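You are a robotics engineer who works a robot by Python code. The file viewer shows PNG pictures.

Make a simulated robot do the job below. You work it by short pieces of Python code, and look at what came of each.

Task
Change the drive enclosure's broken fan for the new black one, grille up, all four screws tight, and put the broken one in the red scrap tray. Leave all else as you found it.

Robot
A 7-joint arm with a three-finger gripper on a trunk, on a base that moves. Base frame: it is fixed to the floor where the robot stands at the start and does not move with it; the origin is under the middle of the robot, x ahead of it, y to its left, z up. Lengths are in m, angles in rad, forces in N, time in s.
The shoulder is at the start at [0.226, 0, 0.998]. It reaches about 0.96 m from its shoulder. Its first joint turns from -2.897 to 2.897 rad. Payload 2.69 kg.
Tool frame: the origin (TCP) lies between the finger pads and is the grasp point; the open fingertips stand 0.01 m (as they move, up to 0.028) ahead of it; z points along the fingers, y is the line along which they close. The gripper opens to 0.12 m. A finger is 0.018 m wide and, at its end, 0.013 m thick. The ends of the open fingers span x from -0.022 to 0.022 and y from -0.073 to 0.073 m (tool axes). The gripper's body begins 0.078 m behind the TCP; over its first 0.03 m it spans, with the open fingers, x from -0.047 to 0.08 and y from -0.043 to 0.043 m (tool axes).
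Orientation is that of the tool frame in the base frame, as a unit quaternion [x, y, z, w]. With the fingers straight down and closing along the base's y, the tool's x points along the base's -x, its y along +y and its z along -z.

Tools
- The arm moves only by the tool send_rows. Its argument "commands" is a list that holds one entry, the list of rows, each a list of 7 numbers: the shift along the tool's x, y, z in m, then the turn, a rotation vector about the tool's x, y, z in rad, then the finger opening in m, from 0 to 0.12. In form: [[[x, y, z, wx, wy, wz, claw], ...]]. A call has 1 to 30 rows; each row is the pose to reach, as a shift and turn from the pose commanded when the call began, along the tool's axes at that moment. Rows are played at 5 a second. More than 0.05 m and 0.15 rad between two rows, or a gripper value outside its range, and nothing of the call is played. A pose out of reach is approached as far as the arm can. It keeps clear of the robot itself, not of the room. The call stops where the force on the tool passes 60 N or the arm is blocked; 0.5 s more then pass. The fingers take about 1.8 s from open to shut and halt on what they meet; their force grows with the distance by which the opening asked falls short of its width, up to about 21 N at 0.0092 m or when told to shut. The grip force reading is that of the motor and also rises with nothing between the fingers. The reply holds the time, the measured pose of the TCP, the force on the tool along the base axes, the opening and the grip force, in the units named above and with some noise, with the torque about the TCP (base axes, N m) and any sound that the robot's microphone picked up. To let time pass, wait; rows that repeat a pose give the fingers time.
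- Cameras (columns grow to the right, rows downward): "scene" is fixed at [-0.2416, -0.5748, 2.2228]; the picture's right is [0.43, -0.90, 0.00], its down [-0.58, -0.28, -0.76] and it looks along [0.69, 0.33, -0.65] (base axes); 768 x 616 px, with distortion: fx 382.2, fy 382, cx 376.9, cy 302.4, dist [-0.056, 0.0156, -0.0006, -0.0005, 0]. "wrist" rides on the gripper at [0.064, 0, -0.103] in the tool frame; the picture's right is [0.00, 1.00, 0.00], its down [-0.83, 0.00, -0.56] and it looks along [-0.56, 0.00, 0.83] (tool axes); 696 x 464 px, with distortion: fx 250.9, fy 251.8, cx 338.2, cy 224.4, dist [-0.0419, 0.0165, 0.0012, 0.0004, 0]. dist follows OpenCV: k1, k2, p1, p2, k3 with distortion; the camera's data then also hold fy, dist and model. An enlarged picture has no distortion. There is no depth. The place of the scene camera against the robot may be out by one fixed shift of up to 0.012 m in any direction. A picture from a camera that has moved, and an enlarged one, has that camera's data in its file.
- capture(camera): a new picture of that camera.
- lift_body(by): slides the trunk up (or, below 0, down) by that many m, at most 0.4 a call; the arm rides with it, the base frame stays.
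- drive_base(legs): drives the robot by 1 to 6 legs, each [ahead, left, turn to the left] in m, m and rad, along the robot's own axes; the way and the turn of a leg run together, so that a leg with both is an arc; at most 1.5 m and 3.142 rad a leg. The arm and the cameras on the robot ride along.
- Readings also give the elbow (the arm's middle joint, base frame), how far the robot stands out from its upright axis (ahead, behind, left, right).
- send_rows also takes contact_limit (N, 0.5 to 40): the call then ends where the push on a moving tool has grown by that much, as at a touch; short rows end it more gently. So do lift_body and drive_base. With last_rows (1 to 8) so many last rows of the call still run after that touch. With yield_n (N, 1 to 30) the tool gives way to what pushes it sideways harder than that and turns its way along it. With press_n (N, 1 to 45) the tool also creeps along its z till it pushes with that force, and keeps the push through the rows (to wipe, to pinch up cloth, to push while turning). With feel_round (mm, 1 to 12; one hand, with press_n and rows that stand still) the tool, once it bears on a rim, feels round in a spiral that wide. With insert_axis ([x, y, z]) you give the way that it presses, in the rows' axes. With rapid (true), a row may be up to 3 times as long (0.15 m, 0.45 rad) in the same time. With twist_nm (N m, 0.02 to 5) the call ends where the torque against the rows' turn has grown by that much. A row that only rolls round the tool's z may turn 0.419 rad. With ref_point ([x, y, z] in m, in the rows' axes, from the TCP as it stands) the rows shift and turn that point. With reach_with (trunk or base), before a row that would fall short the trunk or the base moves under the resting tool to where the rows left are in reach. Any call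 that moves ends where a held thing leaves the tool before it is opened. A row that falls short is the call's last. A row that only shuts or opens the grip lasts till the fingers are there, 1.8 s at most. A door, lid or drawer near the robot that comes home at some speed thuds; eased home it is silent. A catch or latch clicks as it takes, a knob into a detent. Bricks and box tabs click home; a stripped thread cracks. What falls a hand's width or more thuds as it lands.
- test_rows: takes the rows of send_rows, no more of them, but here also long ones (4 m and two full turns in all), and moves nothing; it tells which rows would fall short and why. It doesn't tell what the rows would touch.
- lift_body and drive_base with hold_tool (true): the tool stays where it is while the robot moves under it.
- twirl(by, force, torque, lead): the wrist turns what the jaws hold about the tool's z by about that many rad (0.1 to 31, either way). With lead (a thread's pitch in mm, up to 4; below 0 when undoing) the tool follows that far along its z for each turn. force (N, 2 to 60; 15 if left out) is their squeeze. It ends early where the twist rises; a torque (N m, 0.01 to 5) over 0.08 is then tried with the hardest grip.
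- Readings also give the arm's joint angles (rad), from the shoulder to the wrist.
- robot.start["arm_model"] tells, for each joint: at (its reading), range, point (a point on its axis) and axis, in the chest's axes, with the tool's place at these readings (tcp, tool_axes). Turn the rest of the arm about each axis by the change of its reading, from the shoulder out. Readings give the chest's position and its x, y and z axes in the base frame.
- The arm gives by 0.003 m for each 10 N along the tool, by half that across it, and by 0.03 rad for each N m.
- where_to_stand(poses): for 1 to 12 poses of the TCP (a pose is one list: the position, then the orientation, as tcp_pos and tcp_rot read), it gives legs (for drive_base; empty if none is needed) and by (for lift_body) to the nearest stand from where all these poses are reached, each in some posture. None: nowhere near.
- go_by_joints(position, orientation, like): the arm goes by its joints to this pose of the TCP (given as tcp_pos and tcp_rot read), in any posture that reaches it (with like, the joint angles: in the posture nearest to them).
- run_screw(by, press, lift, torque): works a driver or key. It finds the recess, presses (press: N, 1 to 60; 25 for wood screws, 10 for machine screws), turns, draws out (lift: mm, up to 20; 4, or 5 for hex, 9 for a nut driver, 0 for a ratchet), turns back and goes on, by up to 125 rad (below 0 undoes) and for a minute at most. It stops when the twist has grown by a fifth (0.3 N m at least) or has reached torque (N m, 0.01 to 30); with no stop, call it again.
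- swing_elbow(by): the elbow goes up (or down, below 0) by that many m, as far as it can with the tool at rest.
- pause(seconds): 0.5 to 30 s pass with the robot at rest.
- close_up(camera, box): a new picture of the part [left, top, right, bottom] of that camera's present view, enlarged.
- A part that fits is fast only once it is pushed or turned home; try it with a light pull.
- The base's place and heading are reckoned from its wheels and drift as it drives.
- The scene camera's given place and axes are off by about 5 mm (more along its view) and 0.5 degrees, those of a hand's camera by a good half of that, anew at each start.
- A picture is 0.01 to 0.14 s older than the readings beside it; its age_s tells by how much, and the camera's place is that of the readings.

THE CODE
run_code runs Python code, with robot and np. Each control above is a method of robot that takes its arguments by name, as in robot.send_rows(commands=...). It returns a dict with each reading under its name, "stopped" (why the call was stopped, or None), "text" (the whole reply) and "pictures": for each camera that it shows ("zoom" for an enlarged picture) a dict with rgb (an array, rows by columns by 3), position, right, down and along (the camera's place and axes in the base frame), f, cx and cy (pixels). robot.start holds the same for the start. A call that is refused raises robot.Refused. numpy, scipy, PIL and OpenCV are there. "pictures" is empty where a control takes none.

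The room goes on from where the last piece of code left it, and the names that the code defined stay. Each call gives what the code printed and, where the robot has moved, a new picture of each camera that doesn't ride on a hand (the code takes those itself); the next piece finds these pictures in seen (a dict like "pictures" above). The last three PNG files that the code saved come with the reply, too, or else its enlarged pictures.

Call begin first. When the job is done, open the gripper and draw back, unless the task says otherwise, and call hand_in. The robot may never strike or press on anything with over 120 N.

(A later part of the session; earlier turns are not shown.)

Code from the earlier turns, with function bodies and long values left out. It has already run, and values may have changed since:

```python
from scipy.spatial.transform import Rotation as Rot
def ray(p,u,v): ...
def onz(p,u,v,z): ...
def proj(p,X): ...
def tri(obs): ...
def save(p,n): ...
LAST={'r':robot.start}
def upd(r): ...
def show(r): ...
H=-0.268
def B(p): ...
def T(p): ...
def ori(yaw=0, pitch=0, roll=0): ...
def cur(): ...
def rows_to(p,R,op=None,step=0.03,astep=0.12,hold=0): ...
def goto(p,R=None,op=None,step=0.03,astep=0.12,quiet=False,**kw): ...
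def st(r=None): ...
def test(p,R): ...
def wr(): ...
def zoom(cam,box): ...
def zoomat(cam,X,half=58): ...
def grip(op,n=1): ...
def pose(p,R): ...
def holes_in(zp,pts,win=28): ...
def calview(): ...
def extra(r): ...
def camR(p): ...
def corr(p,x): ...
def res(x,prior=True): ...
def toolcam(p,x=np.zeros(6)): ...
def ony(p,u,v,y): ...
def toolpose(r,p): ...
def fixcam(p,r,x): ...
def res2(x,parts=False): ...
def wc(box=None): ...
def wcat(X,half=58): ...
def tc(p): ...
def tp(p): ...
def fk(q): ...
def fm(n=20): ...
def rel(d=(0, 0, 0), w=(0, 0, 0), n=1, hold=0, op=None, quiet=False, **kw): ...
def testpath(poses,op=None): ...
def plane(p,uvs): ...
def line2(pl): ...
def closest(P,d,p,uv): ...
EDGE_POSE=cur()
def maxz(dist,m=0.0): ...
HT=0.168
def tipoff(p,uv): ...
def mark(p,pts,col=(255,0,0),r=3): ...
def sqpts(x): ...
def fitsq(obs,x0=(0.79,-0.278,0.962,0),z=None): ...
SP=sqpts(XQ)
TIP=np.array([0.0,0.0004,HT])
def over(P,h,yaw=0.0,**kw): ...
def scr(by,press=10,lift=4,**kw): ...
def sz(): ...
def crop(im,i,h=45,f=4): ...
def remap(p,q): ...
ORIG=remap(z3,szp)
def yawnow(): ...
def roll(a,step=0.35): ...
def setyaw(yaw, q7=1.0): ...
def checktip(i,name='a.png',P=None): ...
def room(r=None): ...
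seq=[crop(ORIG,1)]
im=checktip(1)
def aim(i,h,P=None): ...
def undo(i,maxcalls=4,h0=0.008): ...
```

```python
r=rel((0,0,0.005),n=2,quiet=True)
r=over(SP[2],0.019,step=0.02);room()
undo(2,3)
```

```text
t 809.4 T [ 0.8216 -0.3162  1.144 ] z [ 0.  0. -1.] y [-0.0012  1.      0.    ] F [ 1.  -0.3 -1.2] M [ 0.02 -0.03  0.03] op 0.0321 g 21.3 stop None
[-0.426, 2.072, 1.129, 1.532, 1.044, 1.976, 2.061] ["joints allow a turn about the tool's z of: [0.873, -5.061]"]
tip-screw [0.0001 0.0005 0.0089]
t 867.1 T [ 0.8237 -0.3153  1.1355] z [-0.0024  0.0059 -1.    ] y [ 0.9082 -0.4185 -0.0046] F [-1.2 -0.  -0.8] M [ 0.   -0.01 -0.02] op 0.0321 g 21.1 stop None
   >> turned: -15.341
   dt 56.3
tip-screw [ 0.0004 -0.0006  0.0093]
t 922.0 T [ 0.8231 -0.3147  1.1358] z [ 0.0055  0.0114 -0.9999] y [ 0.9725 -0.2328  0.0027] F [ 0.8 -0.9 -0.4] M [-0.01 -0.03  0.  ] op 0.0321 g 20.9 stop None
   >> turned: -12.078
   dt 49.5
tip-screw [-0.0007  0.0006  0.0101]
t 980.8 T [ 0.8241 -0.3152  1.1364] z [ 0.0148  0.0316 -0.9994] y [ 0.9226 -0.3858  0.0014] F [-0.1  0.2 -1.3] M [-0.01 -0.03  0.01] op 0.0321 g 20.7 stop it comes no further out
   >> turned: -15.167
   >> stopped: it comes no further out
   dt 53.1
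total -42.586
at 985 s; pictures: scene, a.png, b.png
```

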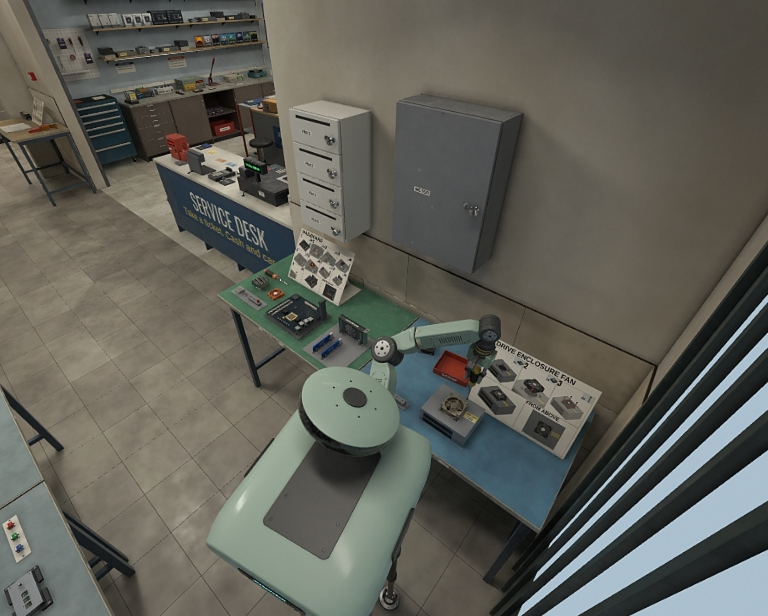

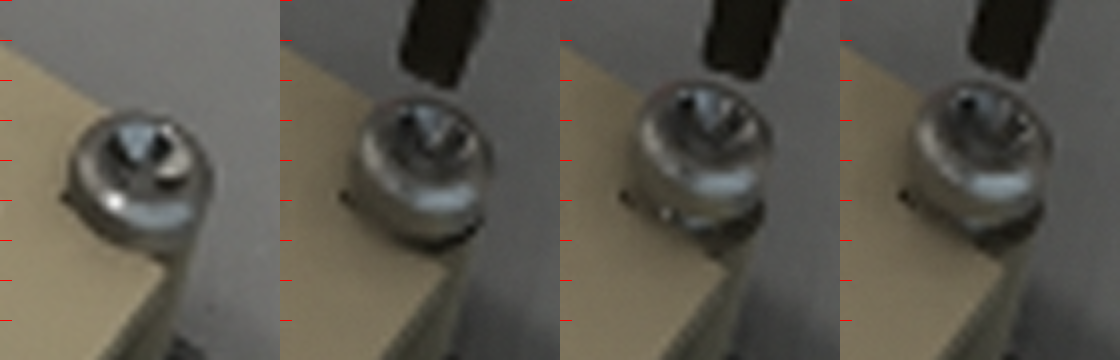

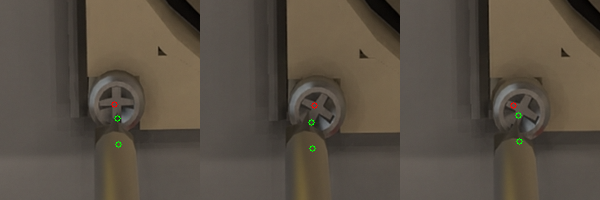

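```python
out=[]
for i in (3,0):
    r=rel((0,0,0.005),n=2,quiet=True)
    r=over(SP[i],0.019,step=0.02,quiet=True)
    out.append(crop(sz()['rgb'],i))
    undo(i,1,0.010)
    out.append(crop(sz()['rgb'],i))
save(np.hstack(out),'a.png')
```

```text
tip-screw [-0.0009 -0.0008  0.0094]
t 1032.0 T [ 0.8335 -0.2442  1.1084] z [-0.0216  0.0582 -0.9981] y [ 0.9993  0.0316 -0.0198] F [ 0.1 -0.1 -0.3] M [-0.01  0.02  0.03] op 0.0319 g 21.0 stop it comes no further out
   >> turned: -7.697
   >> stopped: it comes no further out
   dt 43.3
total -7.697
tip-screw [-0.0007  0.0001  0.01  ]
t 1102.3 T [ 0.7638 -0.3132  1.1268] z [-0.0488 -0.0866 -0.995 ] y [-0.7144  0.6992 -0.0259] F [0.3 0.5 0.8] M [ 0.02 -0.05  0.01] op 0.0319 g 21.0 stop the bit has found no recess
   >> mean force: [0.01, 0.21, 3.03]
   >> turned: 0.0
   >> stopped: the bit has found no recess
   dt 62.5
total 0.0
at 1104 s; pictures: scene, b.png, a.png
```

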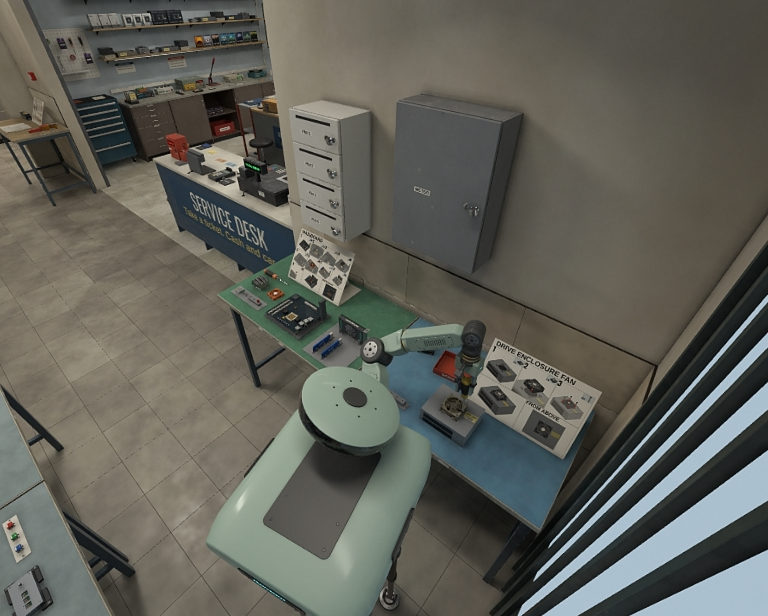

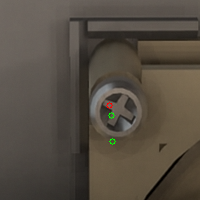

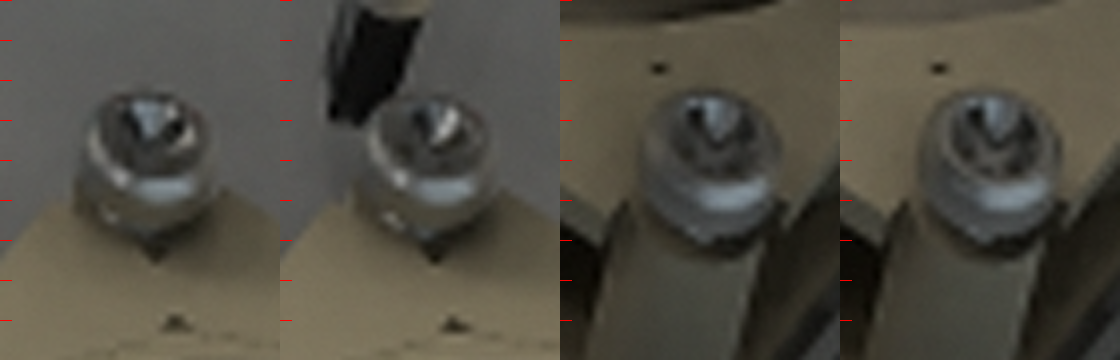

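```python
st()
save(zoomat('scene',cur()[0]+B([0,0,-0.08]),40),'a.png')
save(wc(),'b.png')
save(wc([270,80,410,290]),'c.png')
```

```text
t 1104.1 T [ 0.7628 -0.3148  1.1328] z [-0.0505 -0.0876 -0.9949] y [-0.0071  0.9962 -0.0873] F [-1.1  0.1 -0.8] M [0.02 0.03 0.  ] op 0.0319 g 20.9 stop None
at 1104 s; pictures: a.png, b.png, c.png
```

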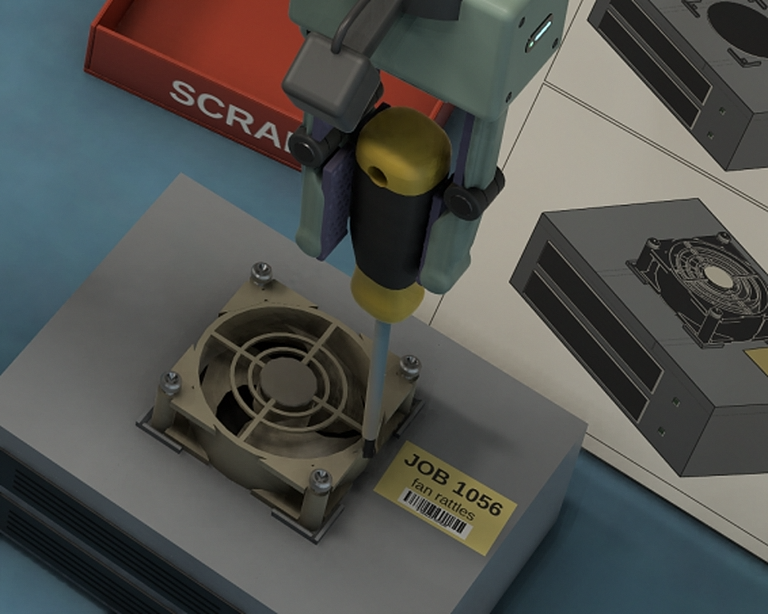

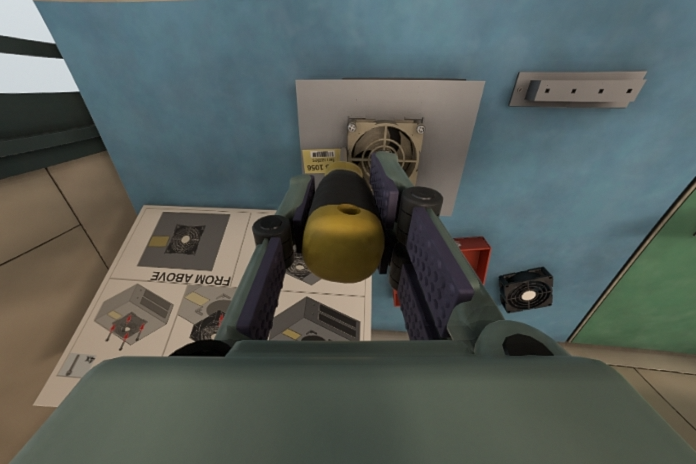

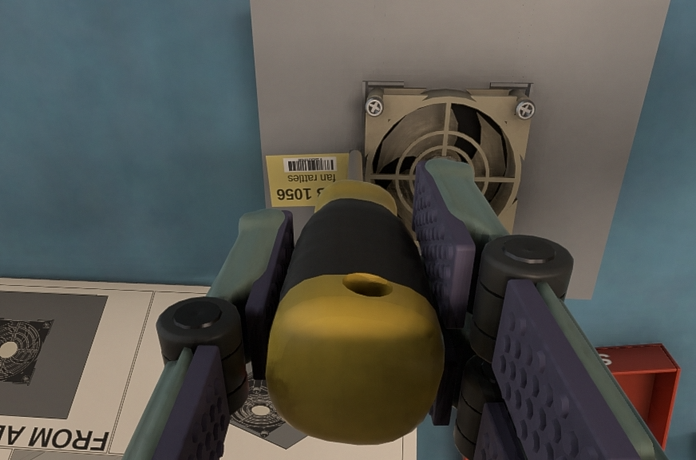

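```python
r=rel((0,0,0.02),n=4)
r=goto(B([0.74,-0.50,1.15]),ori(0,0),step=0.015)
r=goto(B([0.73,-0.50,1.045]),ori(0,0),step=0.02,quiet=True)
r=rel((0,0,-0.025),n=20,contact_limit=2.5)
TB=[306,108,366,168]
m3=wc(TB);save(mark(tc(m3),[[0,0,HT],[0,0,HT-0.0155]]),'a.png')
```

```text
t 1105.5 T [ 0.7629 -0.3124  1.1535] z [-0.0505 -0.0876 -0.9949] y [-0.0071  0.9962 -0.0873] F [-0.3  0.6 -0.7] M [ 0.03 -0.03  0.01] op 0.0319 g 20.9 stop None
t 1108.5 T [ 0.7386 -0.5005  1.1488] z [ 0.007  -0.0071 -1.    ] y [ 0.0028  1.     -0.0071] F [-1.4  0.5 -1.1] M [0.03 0.01 0.  ] op 0.0319 g 21.0 stop None
t 1114.1 T [ 0.7301 -0.5003  1.0277] z [-0.007   0.0071 -1.    ] y [0.0028 1.     0.0071] F [ 0.2  0.1 -0.4] M [-0.02  0.    0.01] op 0.0319 g 21.1 stop stopped in row 17: the force on the tool changed by as much as was asked; the commanded pose now lies on the row's line, as far along as the tool got
   >> stopped in row 17: the force on the tool changed by as much as was asked; the commanded pose now lies on the row's line, as far along as the tool got
at 1114 s; pictures: scene, a.png
```

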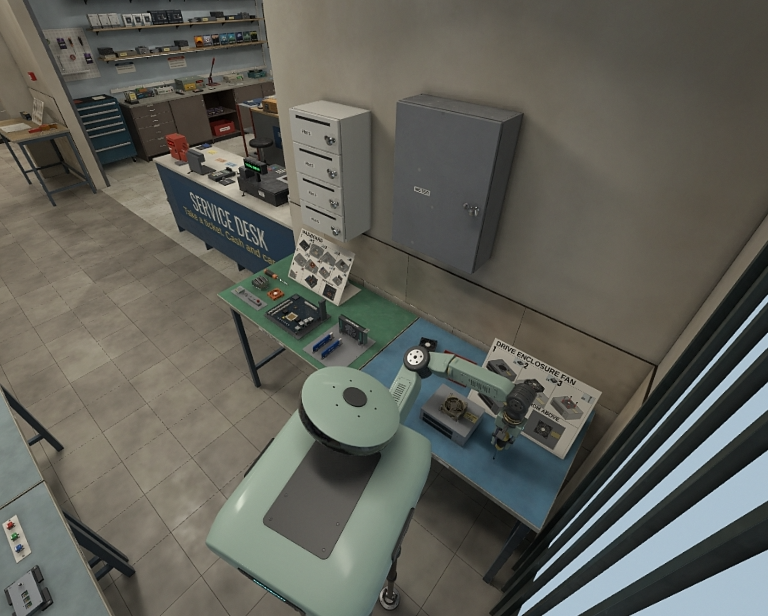

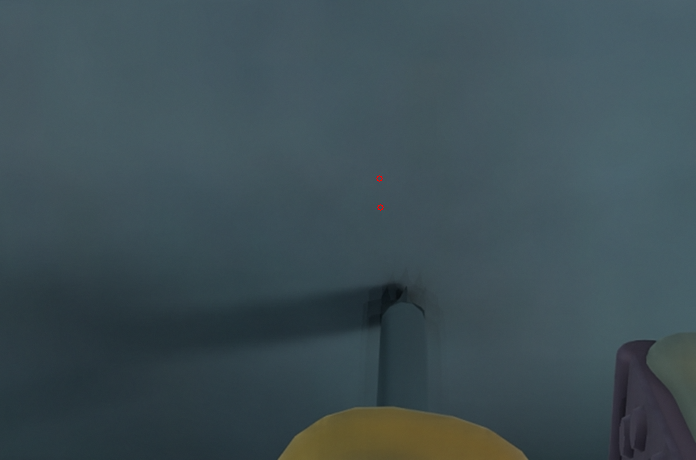

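```python
e=tipoff(m3,(402,293));print(e)
def straighten(e,gain=1.0,extra_=0.002):
    R=cur()[1];d=T(R@np.array([e[0],e[1],0]));L=np.linalg.norm(d);d=d*(gain*L+extra_)/L;d[2]=0
    rel((0,0,-0.0015),n=2,hold=2,quiet=True)
    rel(d,n=max(3,int(L/0.001)),hold=2)
    rel((0,0,0.006),n=3,hold=1,quiet=True)
    m=wc(TB);return m
m4=straighten(e)
save(mark(tc(m4),[[0,0,HT],[0,0,HT-0.0155]]),'a.png')
```

```text
[-0.0158  0.0033  0.168 ]
t 1118.6 T [ 0.7464 -0.497   1.0268] z [-0.0079 -0.0011 -1.    ] y [ 0.0028  1.     -0.0011] F [-0.6 -1.7  2.1] M [-0.24  0.05 -0.02] op 0.0319 g 21.2 stop None
   >> mean force: [-0.46, -1.54, 2.55]
at 1120 s; pictures: scene, a.png
```

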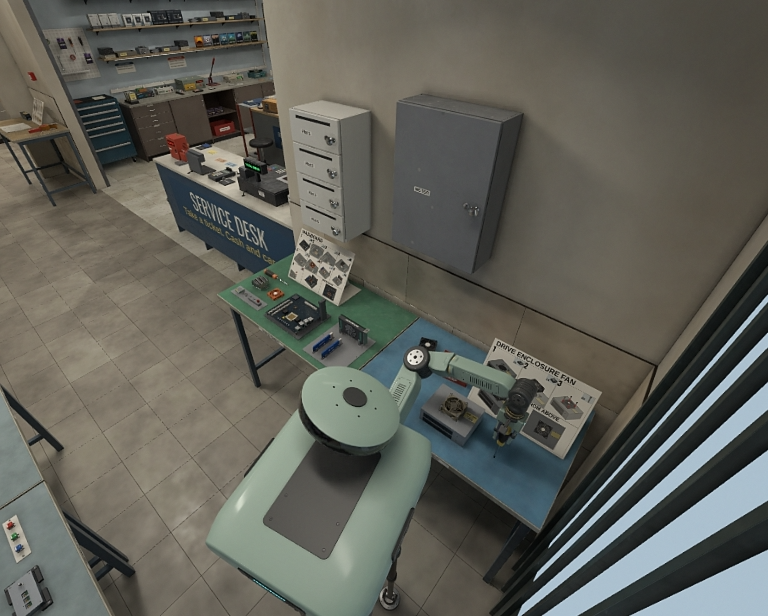

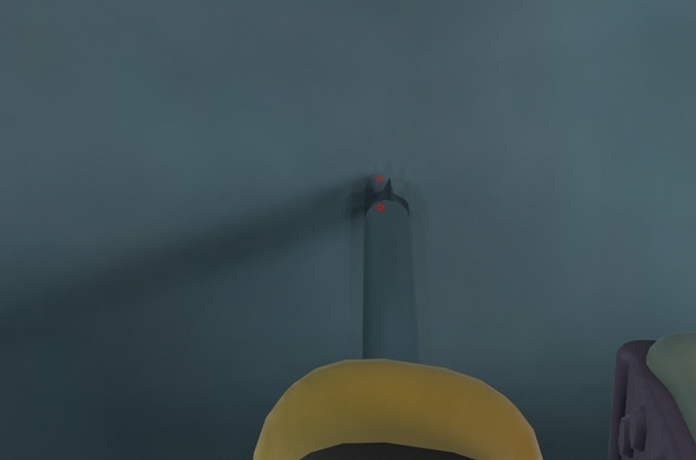

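```python
def drive_to(x,y,h,hold=False):
    x0,y0,h0=LAST['r']['robot x, y, heading']
    d=Rot.from_euler('z',-h0).apply([x-x0,y-y0,0]);legs=[]
    if np.linalg.norm(d)>0.004: legs.append([float(d[0]),float(d[1]),0])
    if abs(h-h0)>0.01: legs.append([0,0,float(h-h0)])
    kw={'hold_tool':True} if hold else {}
    r=upd(robot.drive_base(legs=legs,**kw));st(r);extra(r);print(r['robot x, y, heading'],r['joint angles']);return r
WORK=list(LAST['r']['robot x, y, heading']);REGRIP=[-0.0933,-0.1578,-0.269]
r=goto(B([0.70,-0.52,1.10]),ori(0,0),step=0.015)
r=drive_to(*LAST['r']['robot x, y, heading'][:2],-0.269,hold=True)
r=drive_to(*REGRIP,hold=True)
r=upd(robot.lift_body(by=-0.03,hold_tool=True));st(r);print(r['trunk travel left (down, up)'])
W=wc();save(W,'a.png')
```

```text
t 1121.5 T [ 0.6991 -0.5187  1.0989] z [-0.0003  0.002  -1.    ] y [0.0028 1.     0.002 ] F [-1.  -0.2 -0.8] M [ 0.01 -0.02 -0.03] op 0.0319 g 20.4 stop None
t 1124.2 T [ 0.7012 -0.5161  1.0991] z [-0.0017 -0.0023 -1.    ] y [-0.0032  1.     -0.0022] F [-0.1 -0.3 -0.6] M [-0.02 -0.01  0.  ] op 0.0319 g 20.7 stop None
[0.0861, -0.3047, -0.265] [-0.382, 2.011, 1.073, 1.817, 0.991, 1.89, 1.496]
t 1129.7 T [ 0.702  -0.5147  1.1001] z [-0.0017 -0.0023 -1.    ] y [-0.0051  1.     -0.0022] F [ 0.3 -0.4 -0.1] M [ 0.02 -0.01  0.  ] op 0.0319 g 21.3 stop None
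[-0.0927, -0.1606, -0.262] [0.154, 1.997, 1.426, 0.77, 1.358, 1.969, 2.143]
t 1130.7 T [ 0.7019 -0.5149  1.1001] z [-0.0017 -0.0023 -1.    ] y [-0.0051  1.     -0.0022] F [ 0.1 -0.3 -1. ] M [0.   0.   0.01] op 0.0319 g 20.9 stop None
[-0.582, 0.031]
at 1131 s; pictures: scene, a.png
```

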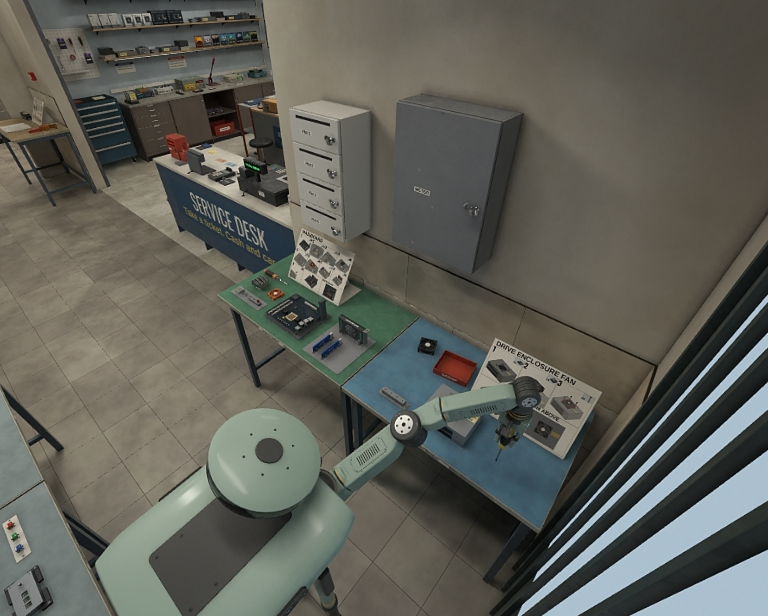

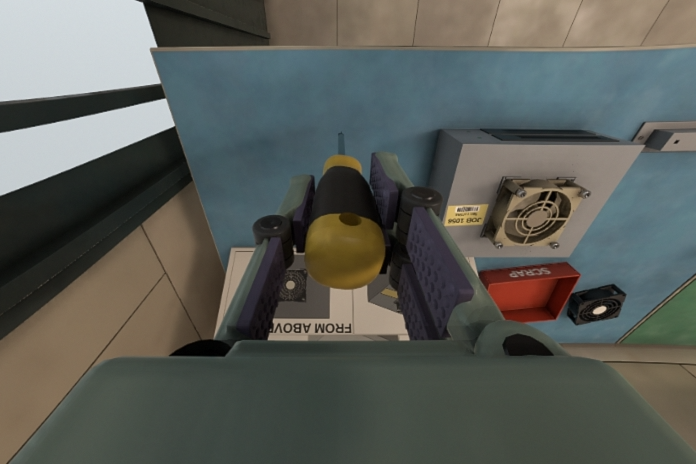

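```python
z=wc([150,30,450,70]);
for uv in [(160,52),(250,50),(340,49)]: print(T(onz(W,*uv,0.860)))
ET=T(EDGE_POSE[0]);print(ET)
testpath([(B([0.68,-0.58,1.09]),ori(0,0)),(B([0.63,-0.60,1.0]),ori(0,1.4)),(B([0.59,-0.6,0.92]),ori(0,1.541)),(B([0.59,-0.6,0.875]),ori(0,1.541)),(B([0.51,-0.6,0.877]),ori(0,1.541))])
r=goto(B([0.68,-0.58,1.09]),ori(0,0),step=0.015,quiet=True)
r=goto(B([0.63,-0.60,1.0]),ori(0,1.4),step=0.012,astep=0.07)
r=goto(B([0.63,-0.60,0.92]),ori(0,1.541),step=0.012,astep=0.05)
print(r['joint angles'])
a=wc(TB);save(mark(tc(a),[[0,0,HT],[0,0,HT-0.0155]]),'a.png')
b=wc([250,100,430,300]);save(b,'b.png')
```

```text
[ 0.6302 -0.7235  0.86  ]
[ 0.6284 -0.6189  0.86  ]
[ 0.6271 -0.5159  0.86  ]
[ 0.5906 -0.599   0.8739]
[1, 3, 4, 5, 6] every row is in reach
t 1136.8 T [ 0.6288 -0.6014  1.001 ] z [ 0.9844 -0.0041 -0.1759] y [ 0.0037  1.     -0.0027] F [ 0.1 -0.1 -0.4] M [-0.01  0.07 -0.01] op 0.0319 g 21.0 stop None
t 1138.7 T [ 0.6319 -0.5983  0.916 ] z [ 0.9997 -0.0028 -0.023 ] y [0.0028 1.     0.0011] F [ 0.   0.2 -0.5] M [0.02 0.01 0.02] op 0.0319 g 21.2 stop None
[0.314, 1.927, 2.098, 1.869, 2.634, 1.916, 0.932]
at 1139 s; pictures: scene, a.png, b.png
```

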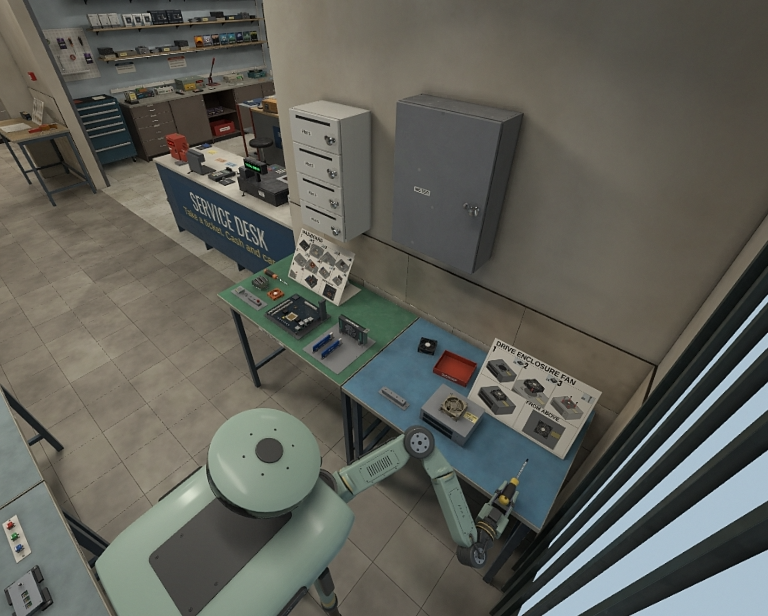

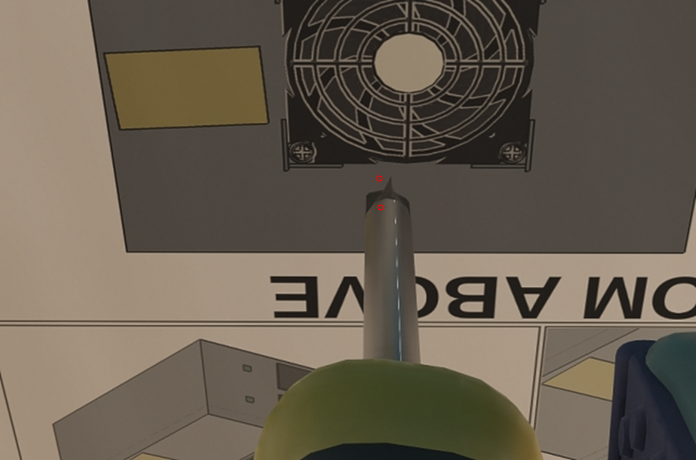

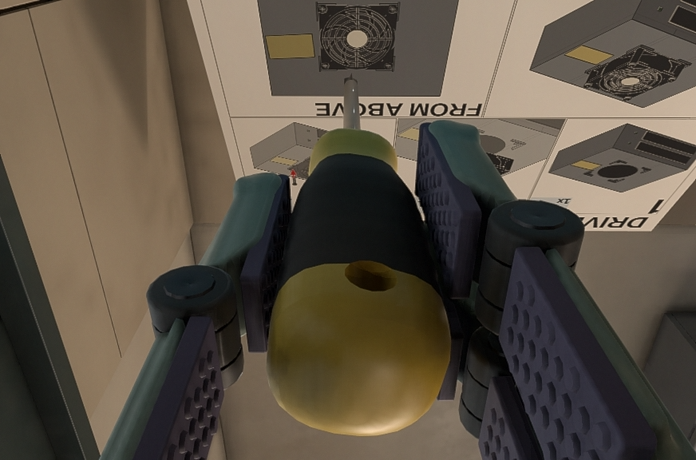

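```python
r=goto(B([0.591,-0.60,0.915]),ori(0,1.541),step=0.01,quiet=True)
r=goto(B([0.591,-0.60,0.884]),ori(0,1.541),step=0.008)
r=rel((0,0,-0.016),n=16,contact_limit=1.5)
print(fm(4));st()
a=wc([250,100,430,300])
save(a,'a.png');save(zoomat('scene',cur()[0]+B([0.05,0,0]),40),'b.png')
```

```text
t 1141.5 T [ 0.5914 -0.6013  0.8859] z [ 0.9994 -0.003  -0.0356] y [ 0.003   1.     -0.0006] F [ 0.3 -0.2 -1.2] M [-0.03  0.04 -0.01] op 0.0319 g 20.9 stop None
t 1145.1 T [ 0.5911 -0.6013  0.8716] z [ 0.9994 -0.0002 -0.0356] y [ 0.0002  1.     -0.0005] F [ 0.5 -0.5 -0.9] M [-0.02 -0.01 -0.01] op 0.0319 g 20.9 stop stopped in row 16: the force on the tool changed by as much as was asked; the commanded pose now lies on the row's line, as far along as the tool got
   >> stopped in row 16: the force on the tool changed by as much as was asked; the commanded pose now lies on the row's line, as far along as the tool got
(array([ 0.1873, -0.5215,  0.    ]), array([ 0.007 ,  0.0123, -0.025 ]))
t 1147.2 T [ 0.59   -0.6015  0.8717] z [ 0.9993  0.0028 -0.037 ] y [-0.0028  1.     -0.0007] F [-0.6 -0.2 -0.6] M [ 0.01  0.   -0.03] op 0.0319 g 20.6 stop None
at 1147 s; pictures: scene, a.png, b.png
```

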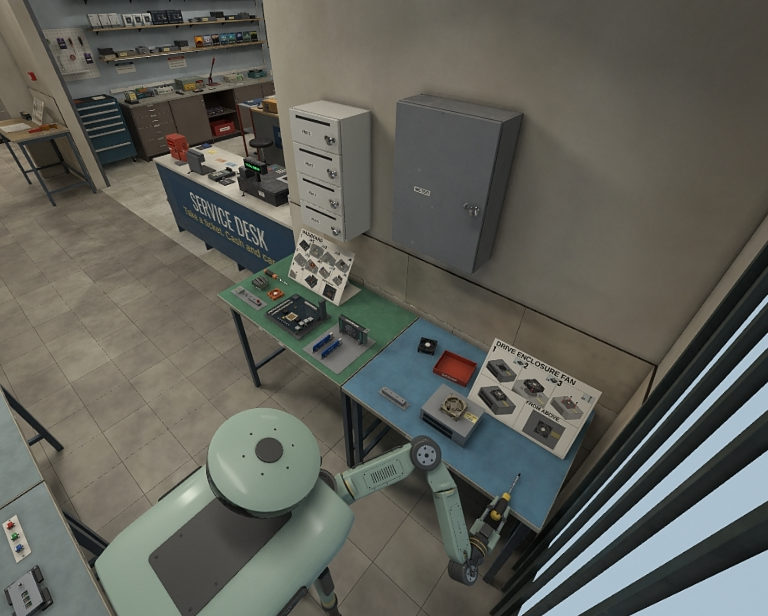

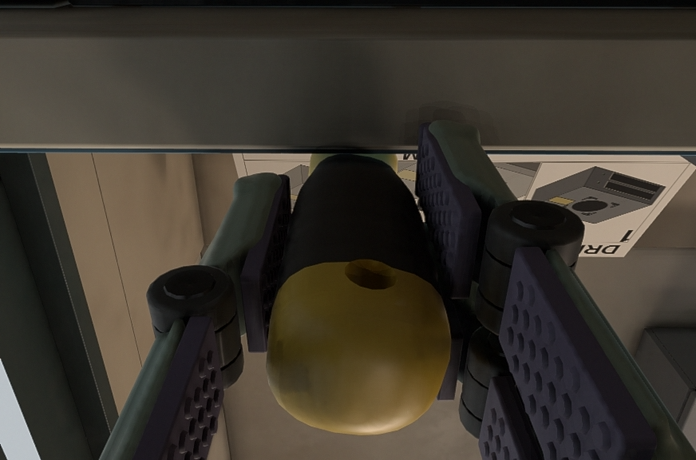

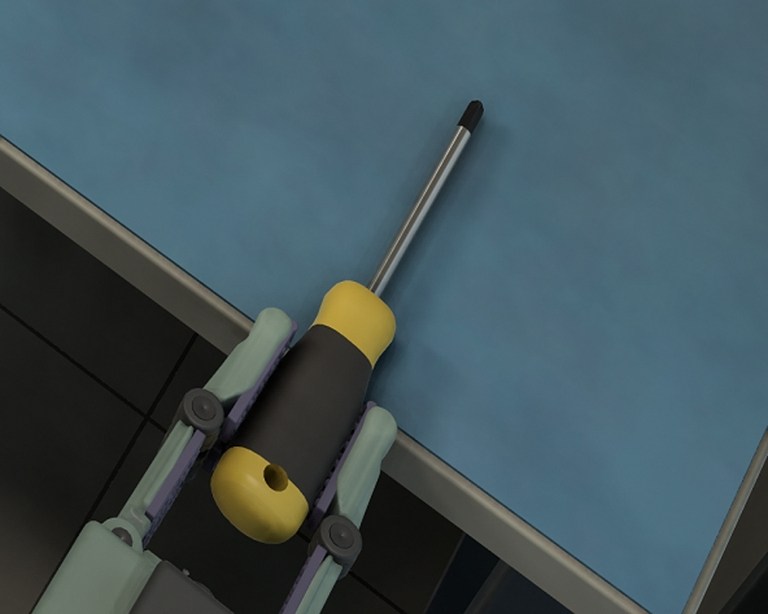

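```python
r=rel((0.003,0,0.0003),n=3,contact_limit=4)
PARK=cur()
grip(0.036,3);upd(robot.pause(seconds=1.5))
b=wc([250,100,430,300]);print(fm(3))
save(np.hstack([a['rgb'][:,180:520],b['rgb'][:,180:520]]),'a.png')
```

```text
t 1148.1 T [ 0.5949 -0.6005  0.8719] z [ 0.9993 -0.003  -0.0384] y [ 0.003  1.    -0.001] F [-0.3  0.6 -0.2] M [ 0.03  0.01 -0.02] op 0.0319 g 21.0 stop None
t 1149.1 T [ 0.5947 -0.6004  0.872 ] z [ 0.9993 -0.003  -0.0384] y [ 0.003  1.    -0.001] F [0.6 0.5 0.9] M [ 0.01 -0.04 -0.03] op 0.0359 g 0.0 stop None
   >> mean force: [-0.22, 0.08, -0.2]
(array([-0.0073,  0.0014, -0.0433]), array([ 0.0243, -0.0002,  0.01  ]))
at 1152 s; pictures: scene, a.png
```

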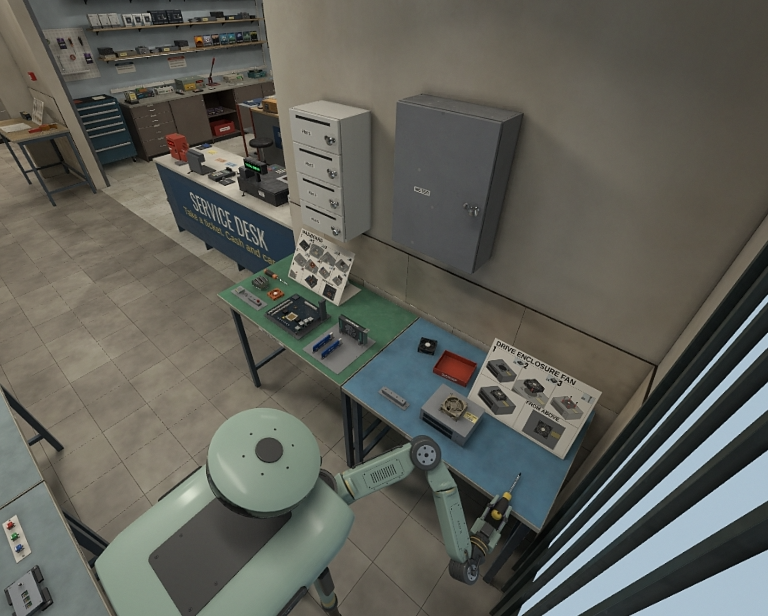

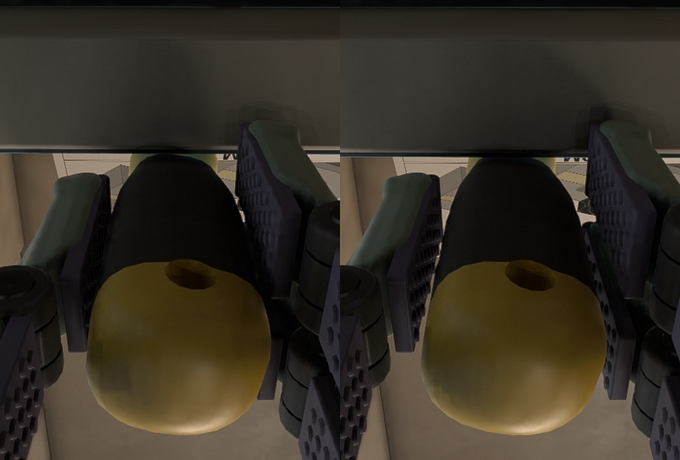

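```python
grip(0.055,2);upd(robot.pause(seconds=1))
r=rel((-0.08,0,0.003),n=8)
k1=wc([220,100,460,260]);save(k1,'a.png')
r=goto(B([0.51,-0.6,0.97]),ori(0,1.2),quiet=True)
r=goto(B([0.60,-0.55,1.04]),ori(0,0),quiet=True)
r=goto(B([0.68,-0.30,1.05]),ori(0,0),op=0.06)
c=B([0.10,-0.22,0]);r=drive_to(c[0],c[1],H+0.2,hold=True)
r=goto(B([0.76,-0.28,1.02]),ori(0,0),op=0.12)
v1=wcat(B([0.788,-0.28,0.962]),85);save(mark(v1,list(SP+[0,0,0.003])),'b.png')
```

```text
t 1153.2 T [ 0.5947 -0.6004  0.8719] z [ 0.9993 -0.003  -0.0384] y [ 0.003  1.    -0.001] F [-0.2 -0.1  0.2] M [ 0.01  0.01 -0.02] op 0.0547 g 0.0 stop None
   >> mean force: [0.23, 0.02, -0.07]
t 1156.2 T [ 0.5141 -0.5999  0.8748] z [ 0.9994 -0.0016 -0.0354] y [ 0.0016  1.     -0.0019] F [-0.6  0.6 -0.7] M [ 0.01 -0.02 -0.01] op 0.0547 g 0.1 stop None
t 1162.1 T [ 0.6805 -0.2998  1.0528] z [-0.0003  0.002  -1.    ] y [0.0008 1.     0.002 ] F [ 0.1 -0.5 -0.6] M [-0.01  0.04  0.  ] op 0.0602 g 0.1 stop None
t 1167.5 T [ 0.6776 -0.3027  1.053 ] z [ 0.0079  0.001  -1.    ] y [0.0048 1.     0.0011] F [-0.6  0.6 -0.9] M [-0.    0.01  0.02] op 0.0602 g 0.0 stop None
[0.0331, -0.2321, -0.073] [-0.541, 1.988, 1.075, 1.895, 1.004, 1.861, 1.799]
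t 1169.0 T [ 0.7595 -0.2785  1.0206] z [-0.0025  0.0037 -1.    ] y [-0.0032  1.      0.0037] F [-0.4 -0.1 -0.5] M [0.   0.03 0.02] op 0.1201 g 0.0 stop None
at 1169 s; pictures: scene, a.png, b.png
```

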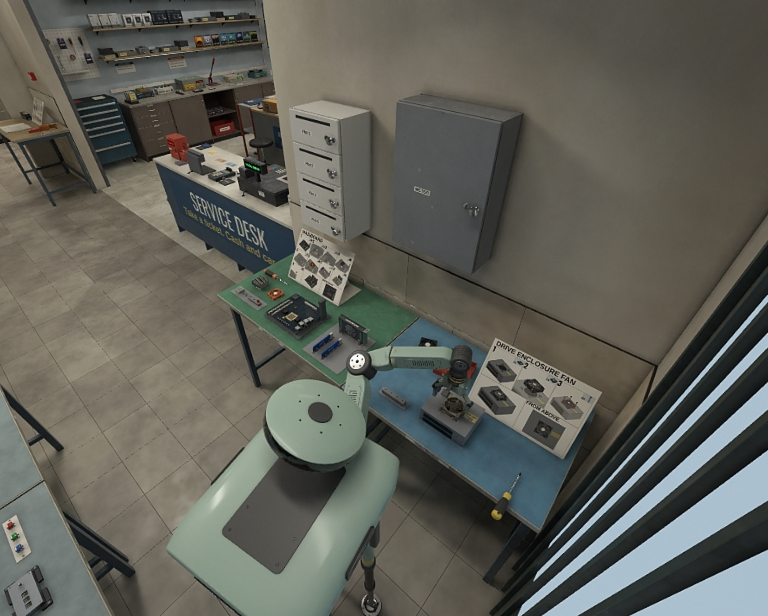

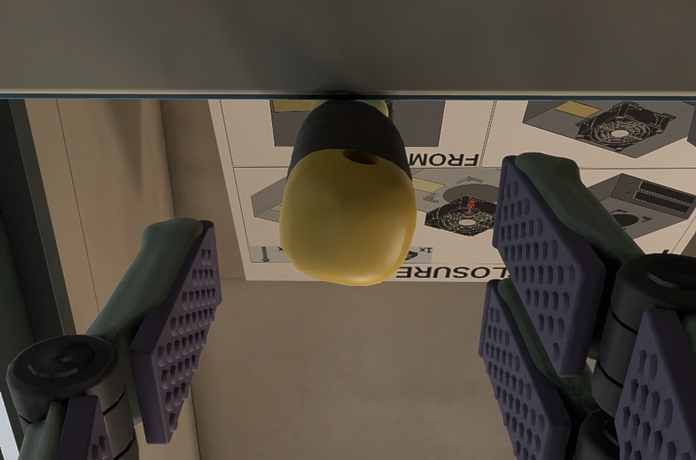

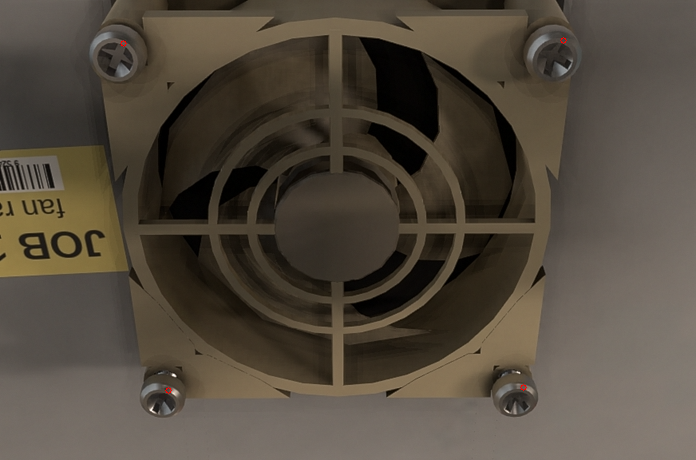

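```python
r=goto(B([0.70,-0.28,1.03]),ori(0,0.3),quiet=True)
r=goto(B([0.70,-0.28,1.0]),ori(0,0.9));print(r['joint angles'])
v2=wcat(B([0.77,-0.28,0.955]),85);save(v2,'a.png')
v3=wcat(SP[0],25);save(v3,'b.png')
v4=wcat(SP[1],25);save(v4,'c.png')
```

```text
t 1171.5 T [ 0.701  -0.2777  1.0027] z [ 0.7744  0.0012 -0.6327] y [-0.0017  1.     -0.0001] F [0.2 0.6 1. ] M [ 0.01 -0.02  0.  ] op 0.1201 g 0.0 stop None
[-0.766, 1.93, 1.072, 2.564, 1.845, 1.623, 1.466]
at 1172 s; pictures: scene, a.png, b.png, c.png
```

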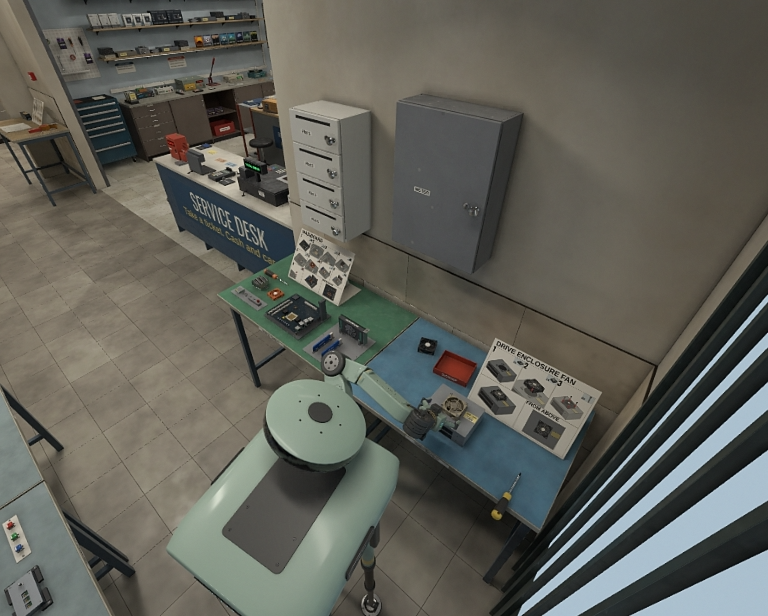

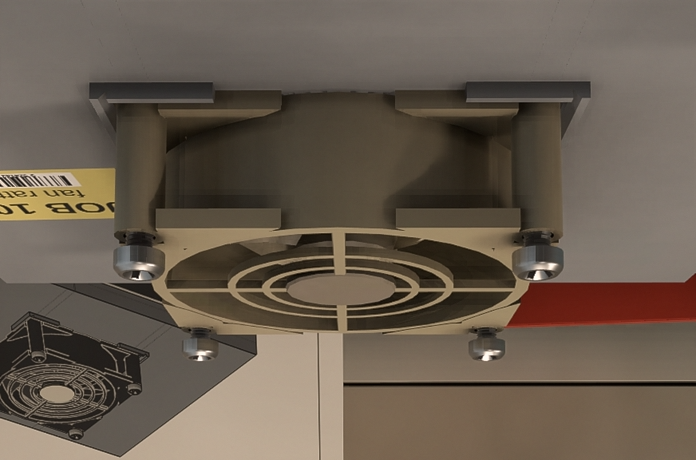

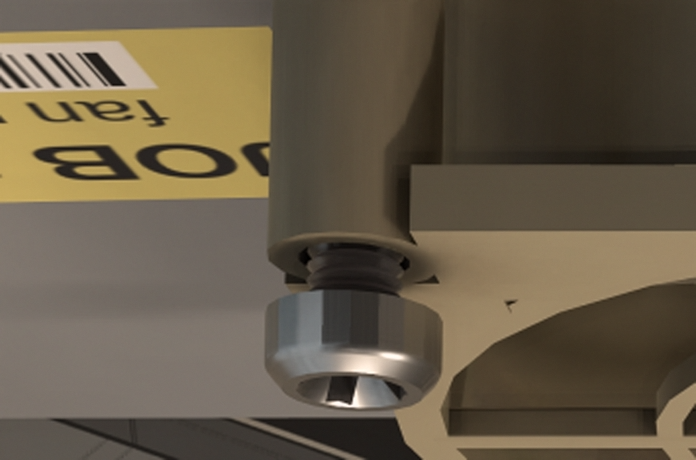

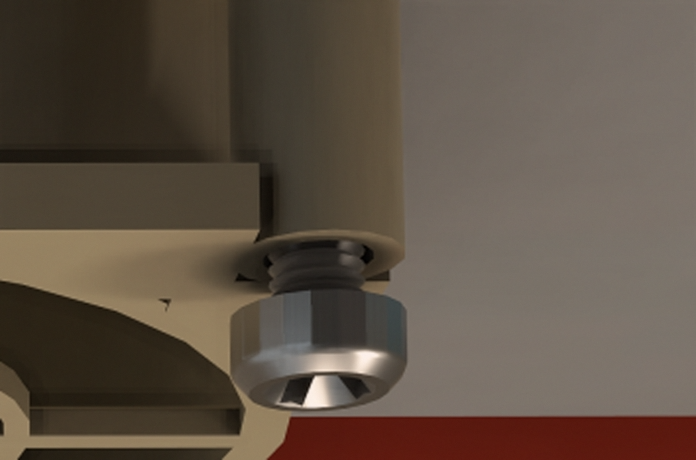

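```python
for n,a,b in [('hub',(337,227),(341,289)),('s0',(117,58),(139,274)),('s1',(553,55),(539,272)),('s2',(162,400),(200,355)),('s3',(516,398),(487,354)),('fl',(275,17),(281,229)),('fr',(398,16),(396,228))]:
    X,e=tri([(v1,*a),(v2,*b)]);print(n,T(X),e)
def onX(p,u,v,X):
    o,d=ray(p,u,v);o=T(o);d=T(d);return o+d*(X-o[0])/d[0]
print('flange top',onX(v2,281,229,0.7505),'flange bottom',onX(v2,281,91,0.7505))
print('guide',onX(v2,214,83,0.7475),onX(v2,214,97,0.7475),onX(v2,90,83,0.7475),onX(v2,591,82,0.7475))
print('head',onX(v3,266,312,0.755),onX(v3,443,315,0.755),onX(v3,266,357,0.755),onX(v3,353,388,0.755),onX(v3,306,268,0.755),onX(v3,404,268,0.755),onX(v3,355,257,0.755))
```

```text
hub [ 0.7874 -0.282   0.9606] [0.0001, 0.0001]
s0 [ 0.7529 -0.3171  0.9677] [3e-05, 3e-05]
s1 [ 0.7522 -0.2474  0.9674] [0.00031, 0.00031]
s2 [ 0.8228 -0.3165  0.9672] [5e-05, 5e-05]
s3 [ 0.8224 -0.2464  0.9669] [0.00012, 0.00012]
fl [ 0.7483 -0.2921  0.9611] [9e-05, 9e-05]
fr [ 0.7481 -0.2723  0.961 ] [2e-05, 2e-05]
flange top [ 0.7505 -0.2922  0.9604] flange bottom [ 0.7505 -0.2923  0.9354]
guide [ 0.7475 -0.3038  0.9354] [ 0.7475 -0.3037  0.9379] [ 0.7475 -0.3252  0.9355] [ 0.7475 -0.2384  0.935 ]
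head [ 0.755  -0.3222  0.963 ] [ 0.755  -0.313   0.9632] [ 0.755  -0.3222  0.9654] [ 0.755  -0.3176  0.9671] [ 0.755  -0.3202  0.9607] [ 0.755  -0.3151  0.9607] [ 0.755  -0.3177  0.9601]
at 1172 s; pictures: none, as the robot has not moved
```

```python
FC=np.array([0.7875,-0.2819]);FYAW=0.007
r=goto(B([0.70,-0.28,1.04]),ori(0,0.3),quiet=True)
r=goto(B([*FC,1.02]),ori(FYAW),op=0.10,quiet=True)
r=goto(B([*FC,0.985]),ori(FYAW),step=0.01)
a=wc([200,100,480,290]);save(mark(a,[B([*FC,0.9605])]+[B([FC[0]+i*0.035,FC[1]+j*0.035,0.967]) for i in (-1,1) for j in (-1,1)]),'a.png')
```

```text
t 1175.3 T [ 0.7865 -0.2847  0.9843] z [ 0.0037  0.0025 -1.    ] y [-0.0114  0.9999  0.0025] F [-0.3 -0.3  0.1] M [-0.04 -0.01  0.  ] op 0.0999 g 0.1 stop None
at 1175 s; pictures: scene, a.png
```

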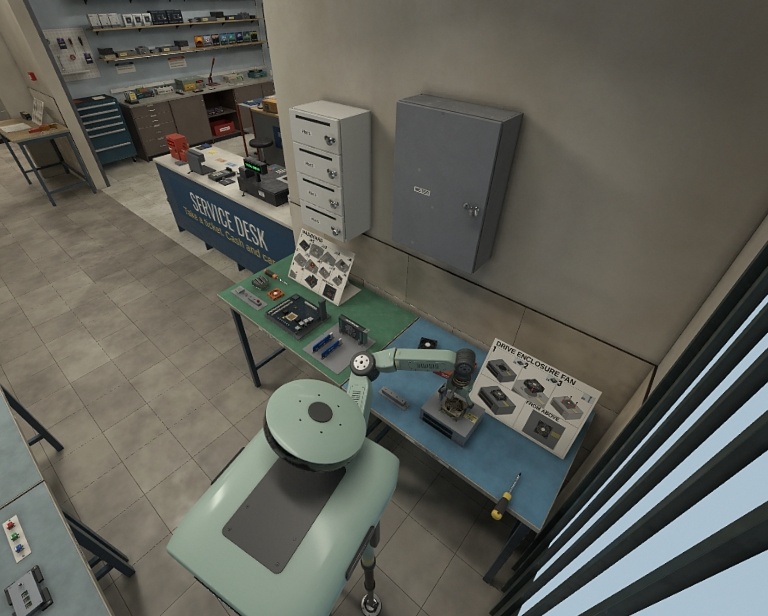

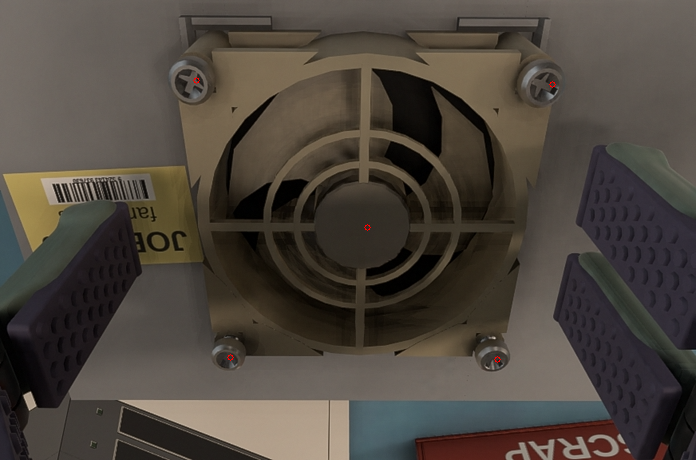

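```python
def offs(p,uv,z,pt=(0,0,0)):
    t,R=tp(p);X=onz(p,*uv,z);return T(X-(t+R@np.array(pt,float)))
e=offs(a,(362,226),0.9605);print(e,[T(onz(a,*uv,0.967)) for uv in [(190,81),(543,86),(228,355),(493,357)]])
r=rel((e[0],e[1],0),n=1,quiet=True)
r=rel((0,0,-0.018),n=6,contact_limit=4)
grip(0.085);grip(0.0,3)
OLD_PICK=cur()
b=wc([200,100,480,290])
r=rel((0,0,0.008),n=8,contact_limit=5)
print(fm(4))
c=wc([200,100,480,290]);save(b,'a.png');save(c,'b.png');save(sz(),'c.png')
```

```text
[ 0.0004  0.0022 -0.0249] [array([ 0.7527, -0.3182,  0.967 ]), array([ 0.7528, -0.2486,  0.967 ]), array([ 0.8218, -0.3173,  0.967 ]), array([ 0.8218, -0.2479,  0.967 ])]
t 1177.5 T [ 0.7875 -0.2824  0.9664] z [ 0.0059  0.0008 -1.    ] y [-0.0094  1.      0.0008] F [-0.6 -0.4  0.3] M [-0.01  0.03  0.01] op 0.0999 g 0.1 stop None
t 1178.2 T [ 0.7875 -0.2824  0.9664] z [ 0.0076  0.0031 -1.    ] y [-0.0114  0.9999  0.003 ] F [-0.4 -0.1 -0.5] M [-0.01  0.01 -0.01] op 0.0849 g 0.1 stop None
   >> mean force: [0.14, -0.02, -0.15]
t 1179.4 T [ 0.7875 -0.2824  0.9666] z [ 0.0034  0.0045 -1.    ] y [-0.0114  0.9999  0.0045] F [-0.7 -0.9  0.3] M [-0.02  0.05 -0.04] op 0.08 g 20.5 stop None
   >> mean force: [0.02, 0.01, 0.41]
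t 1181.4 T [ 0.7882 -0.2823  0.9701] z [ 0.002   0.0003 -1.    ] y [-0.0114  0.9999  0.0003] F [-0.4 -0.2 -0.8] M [-0.02  0.03 -0.02] op 0.08 g 20.5 stop stopped in row 7: the force on the tool changed by as much as was asked; the commanded pose now lies on the row's line, as far along as the tool got
   >> stopped in row 7: the force on the tool changed by as much as was asked; the commanded pose now lies on the row's line, as far along as the tool got
(array([ 0.0397, -0.0124, -1.03  ]), array([-0.0051,  0.009 ,  0.0075]))
at 1183 s; pictures: scene, a.png, b.png, c.png
```

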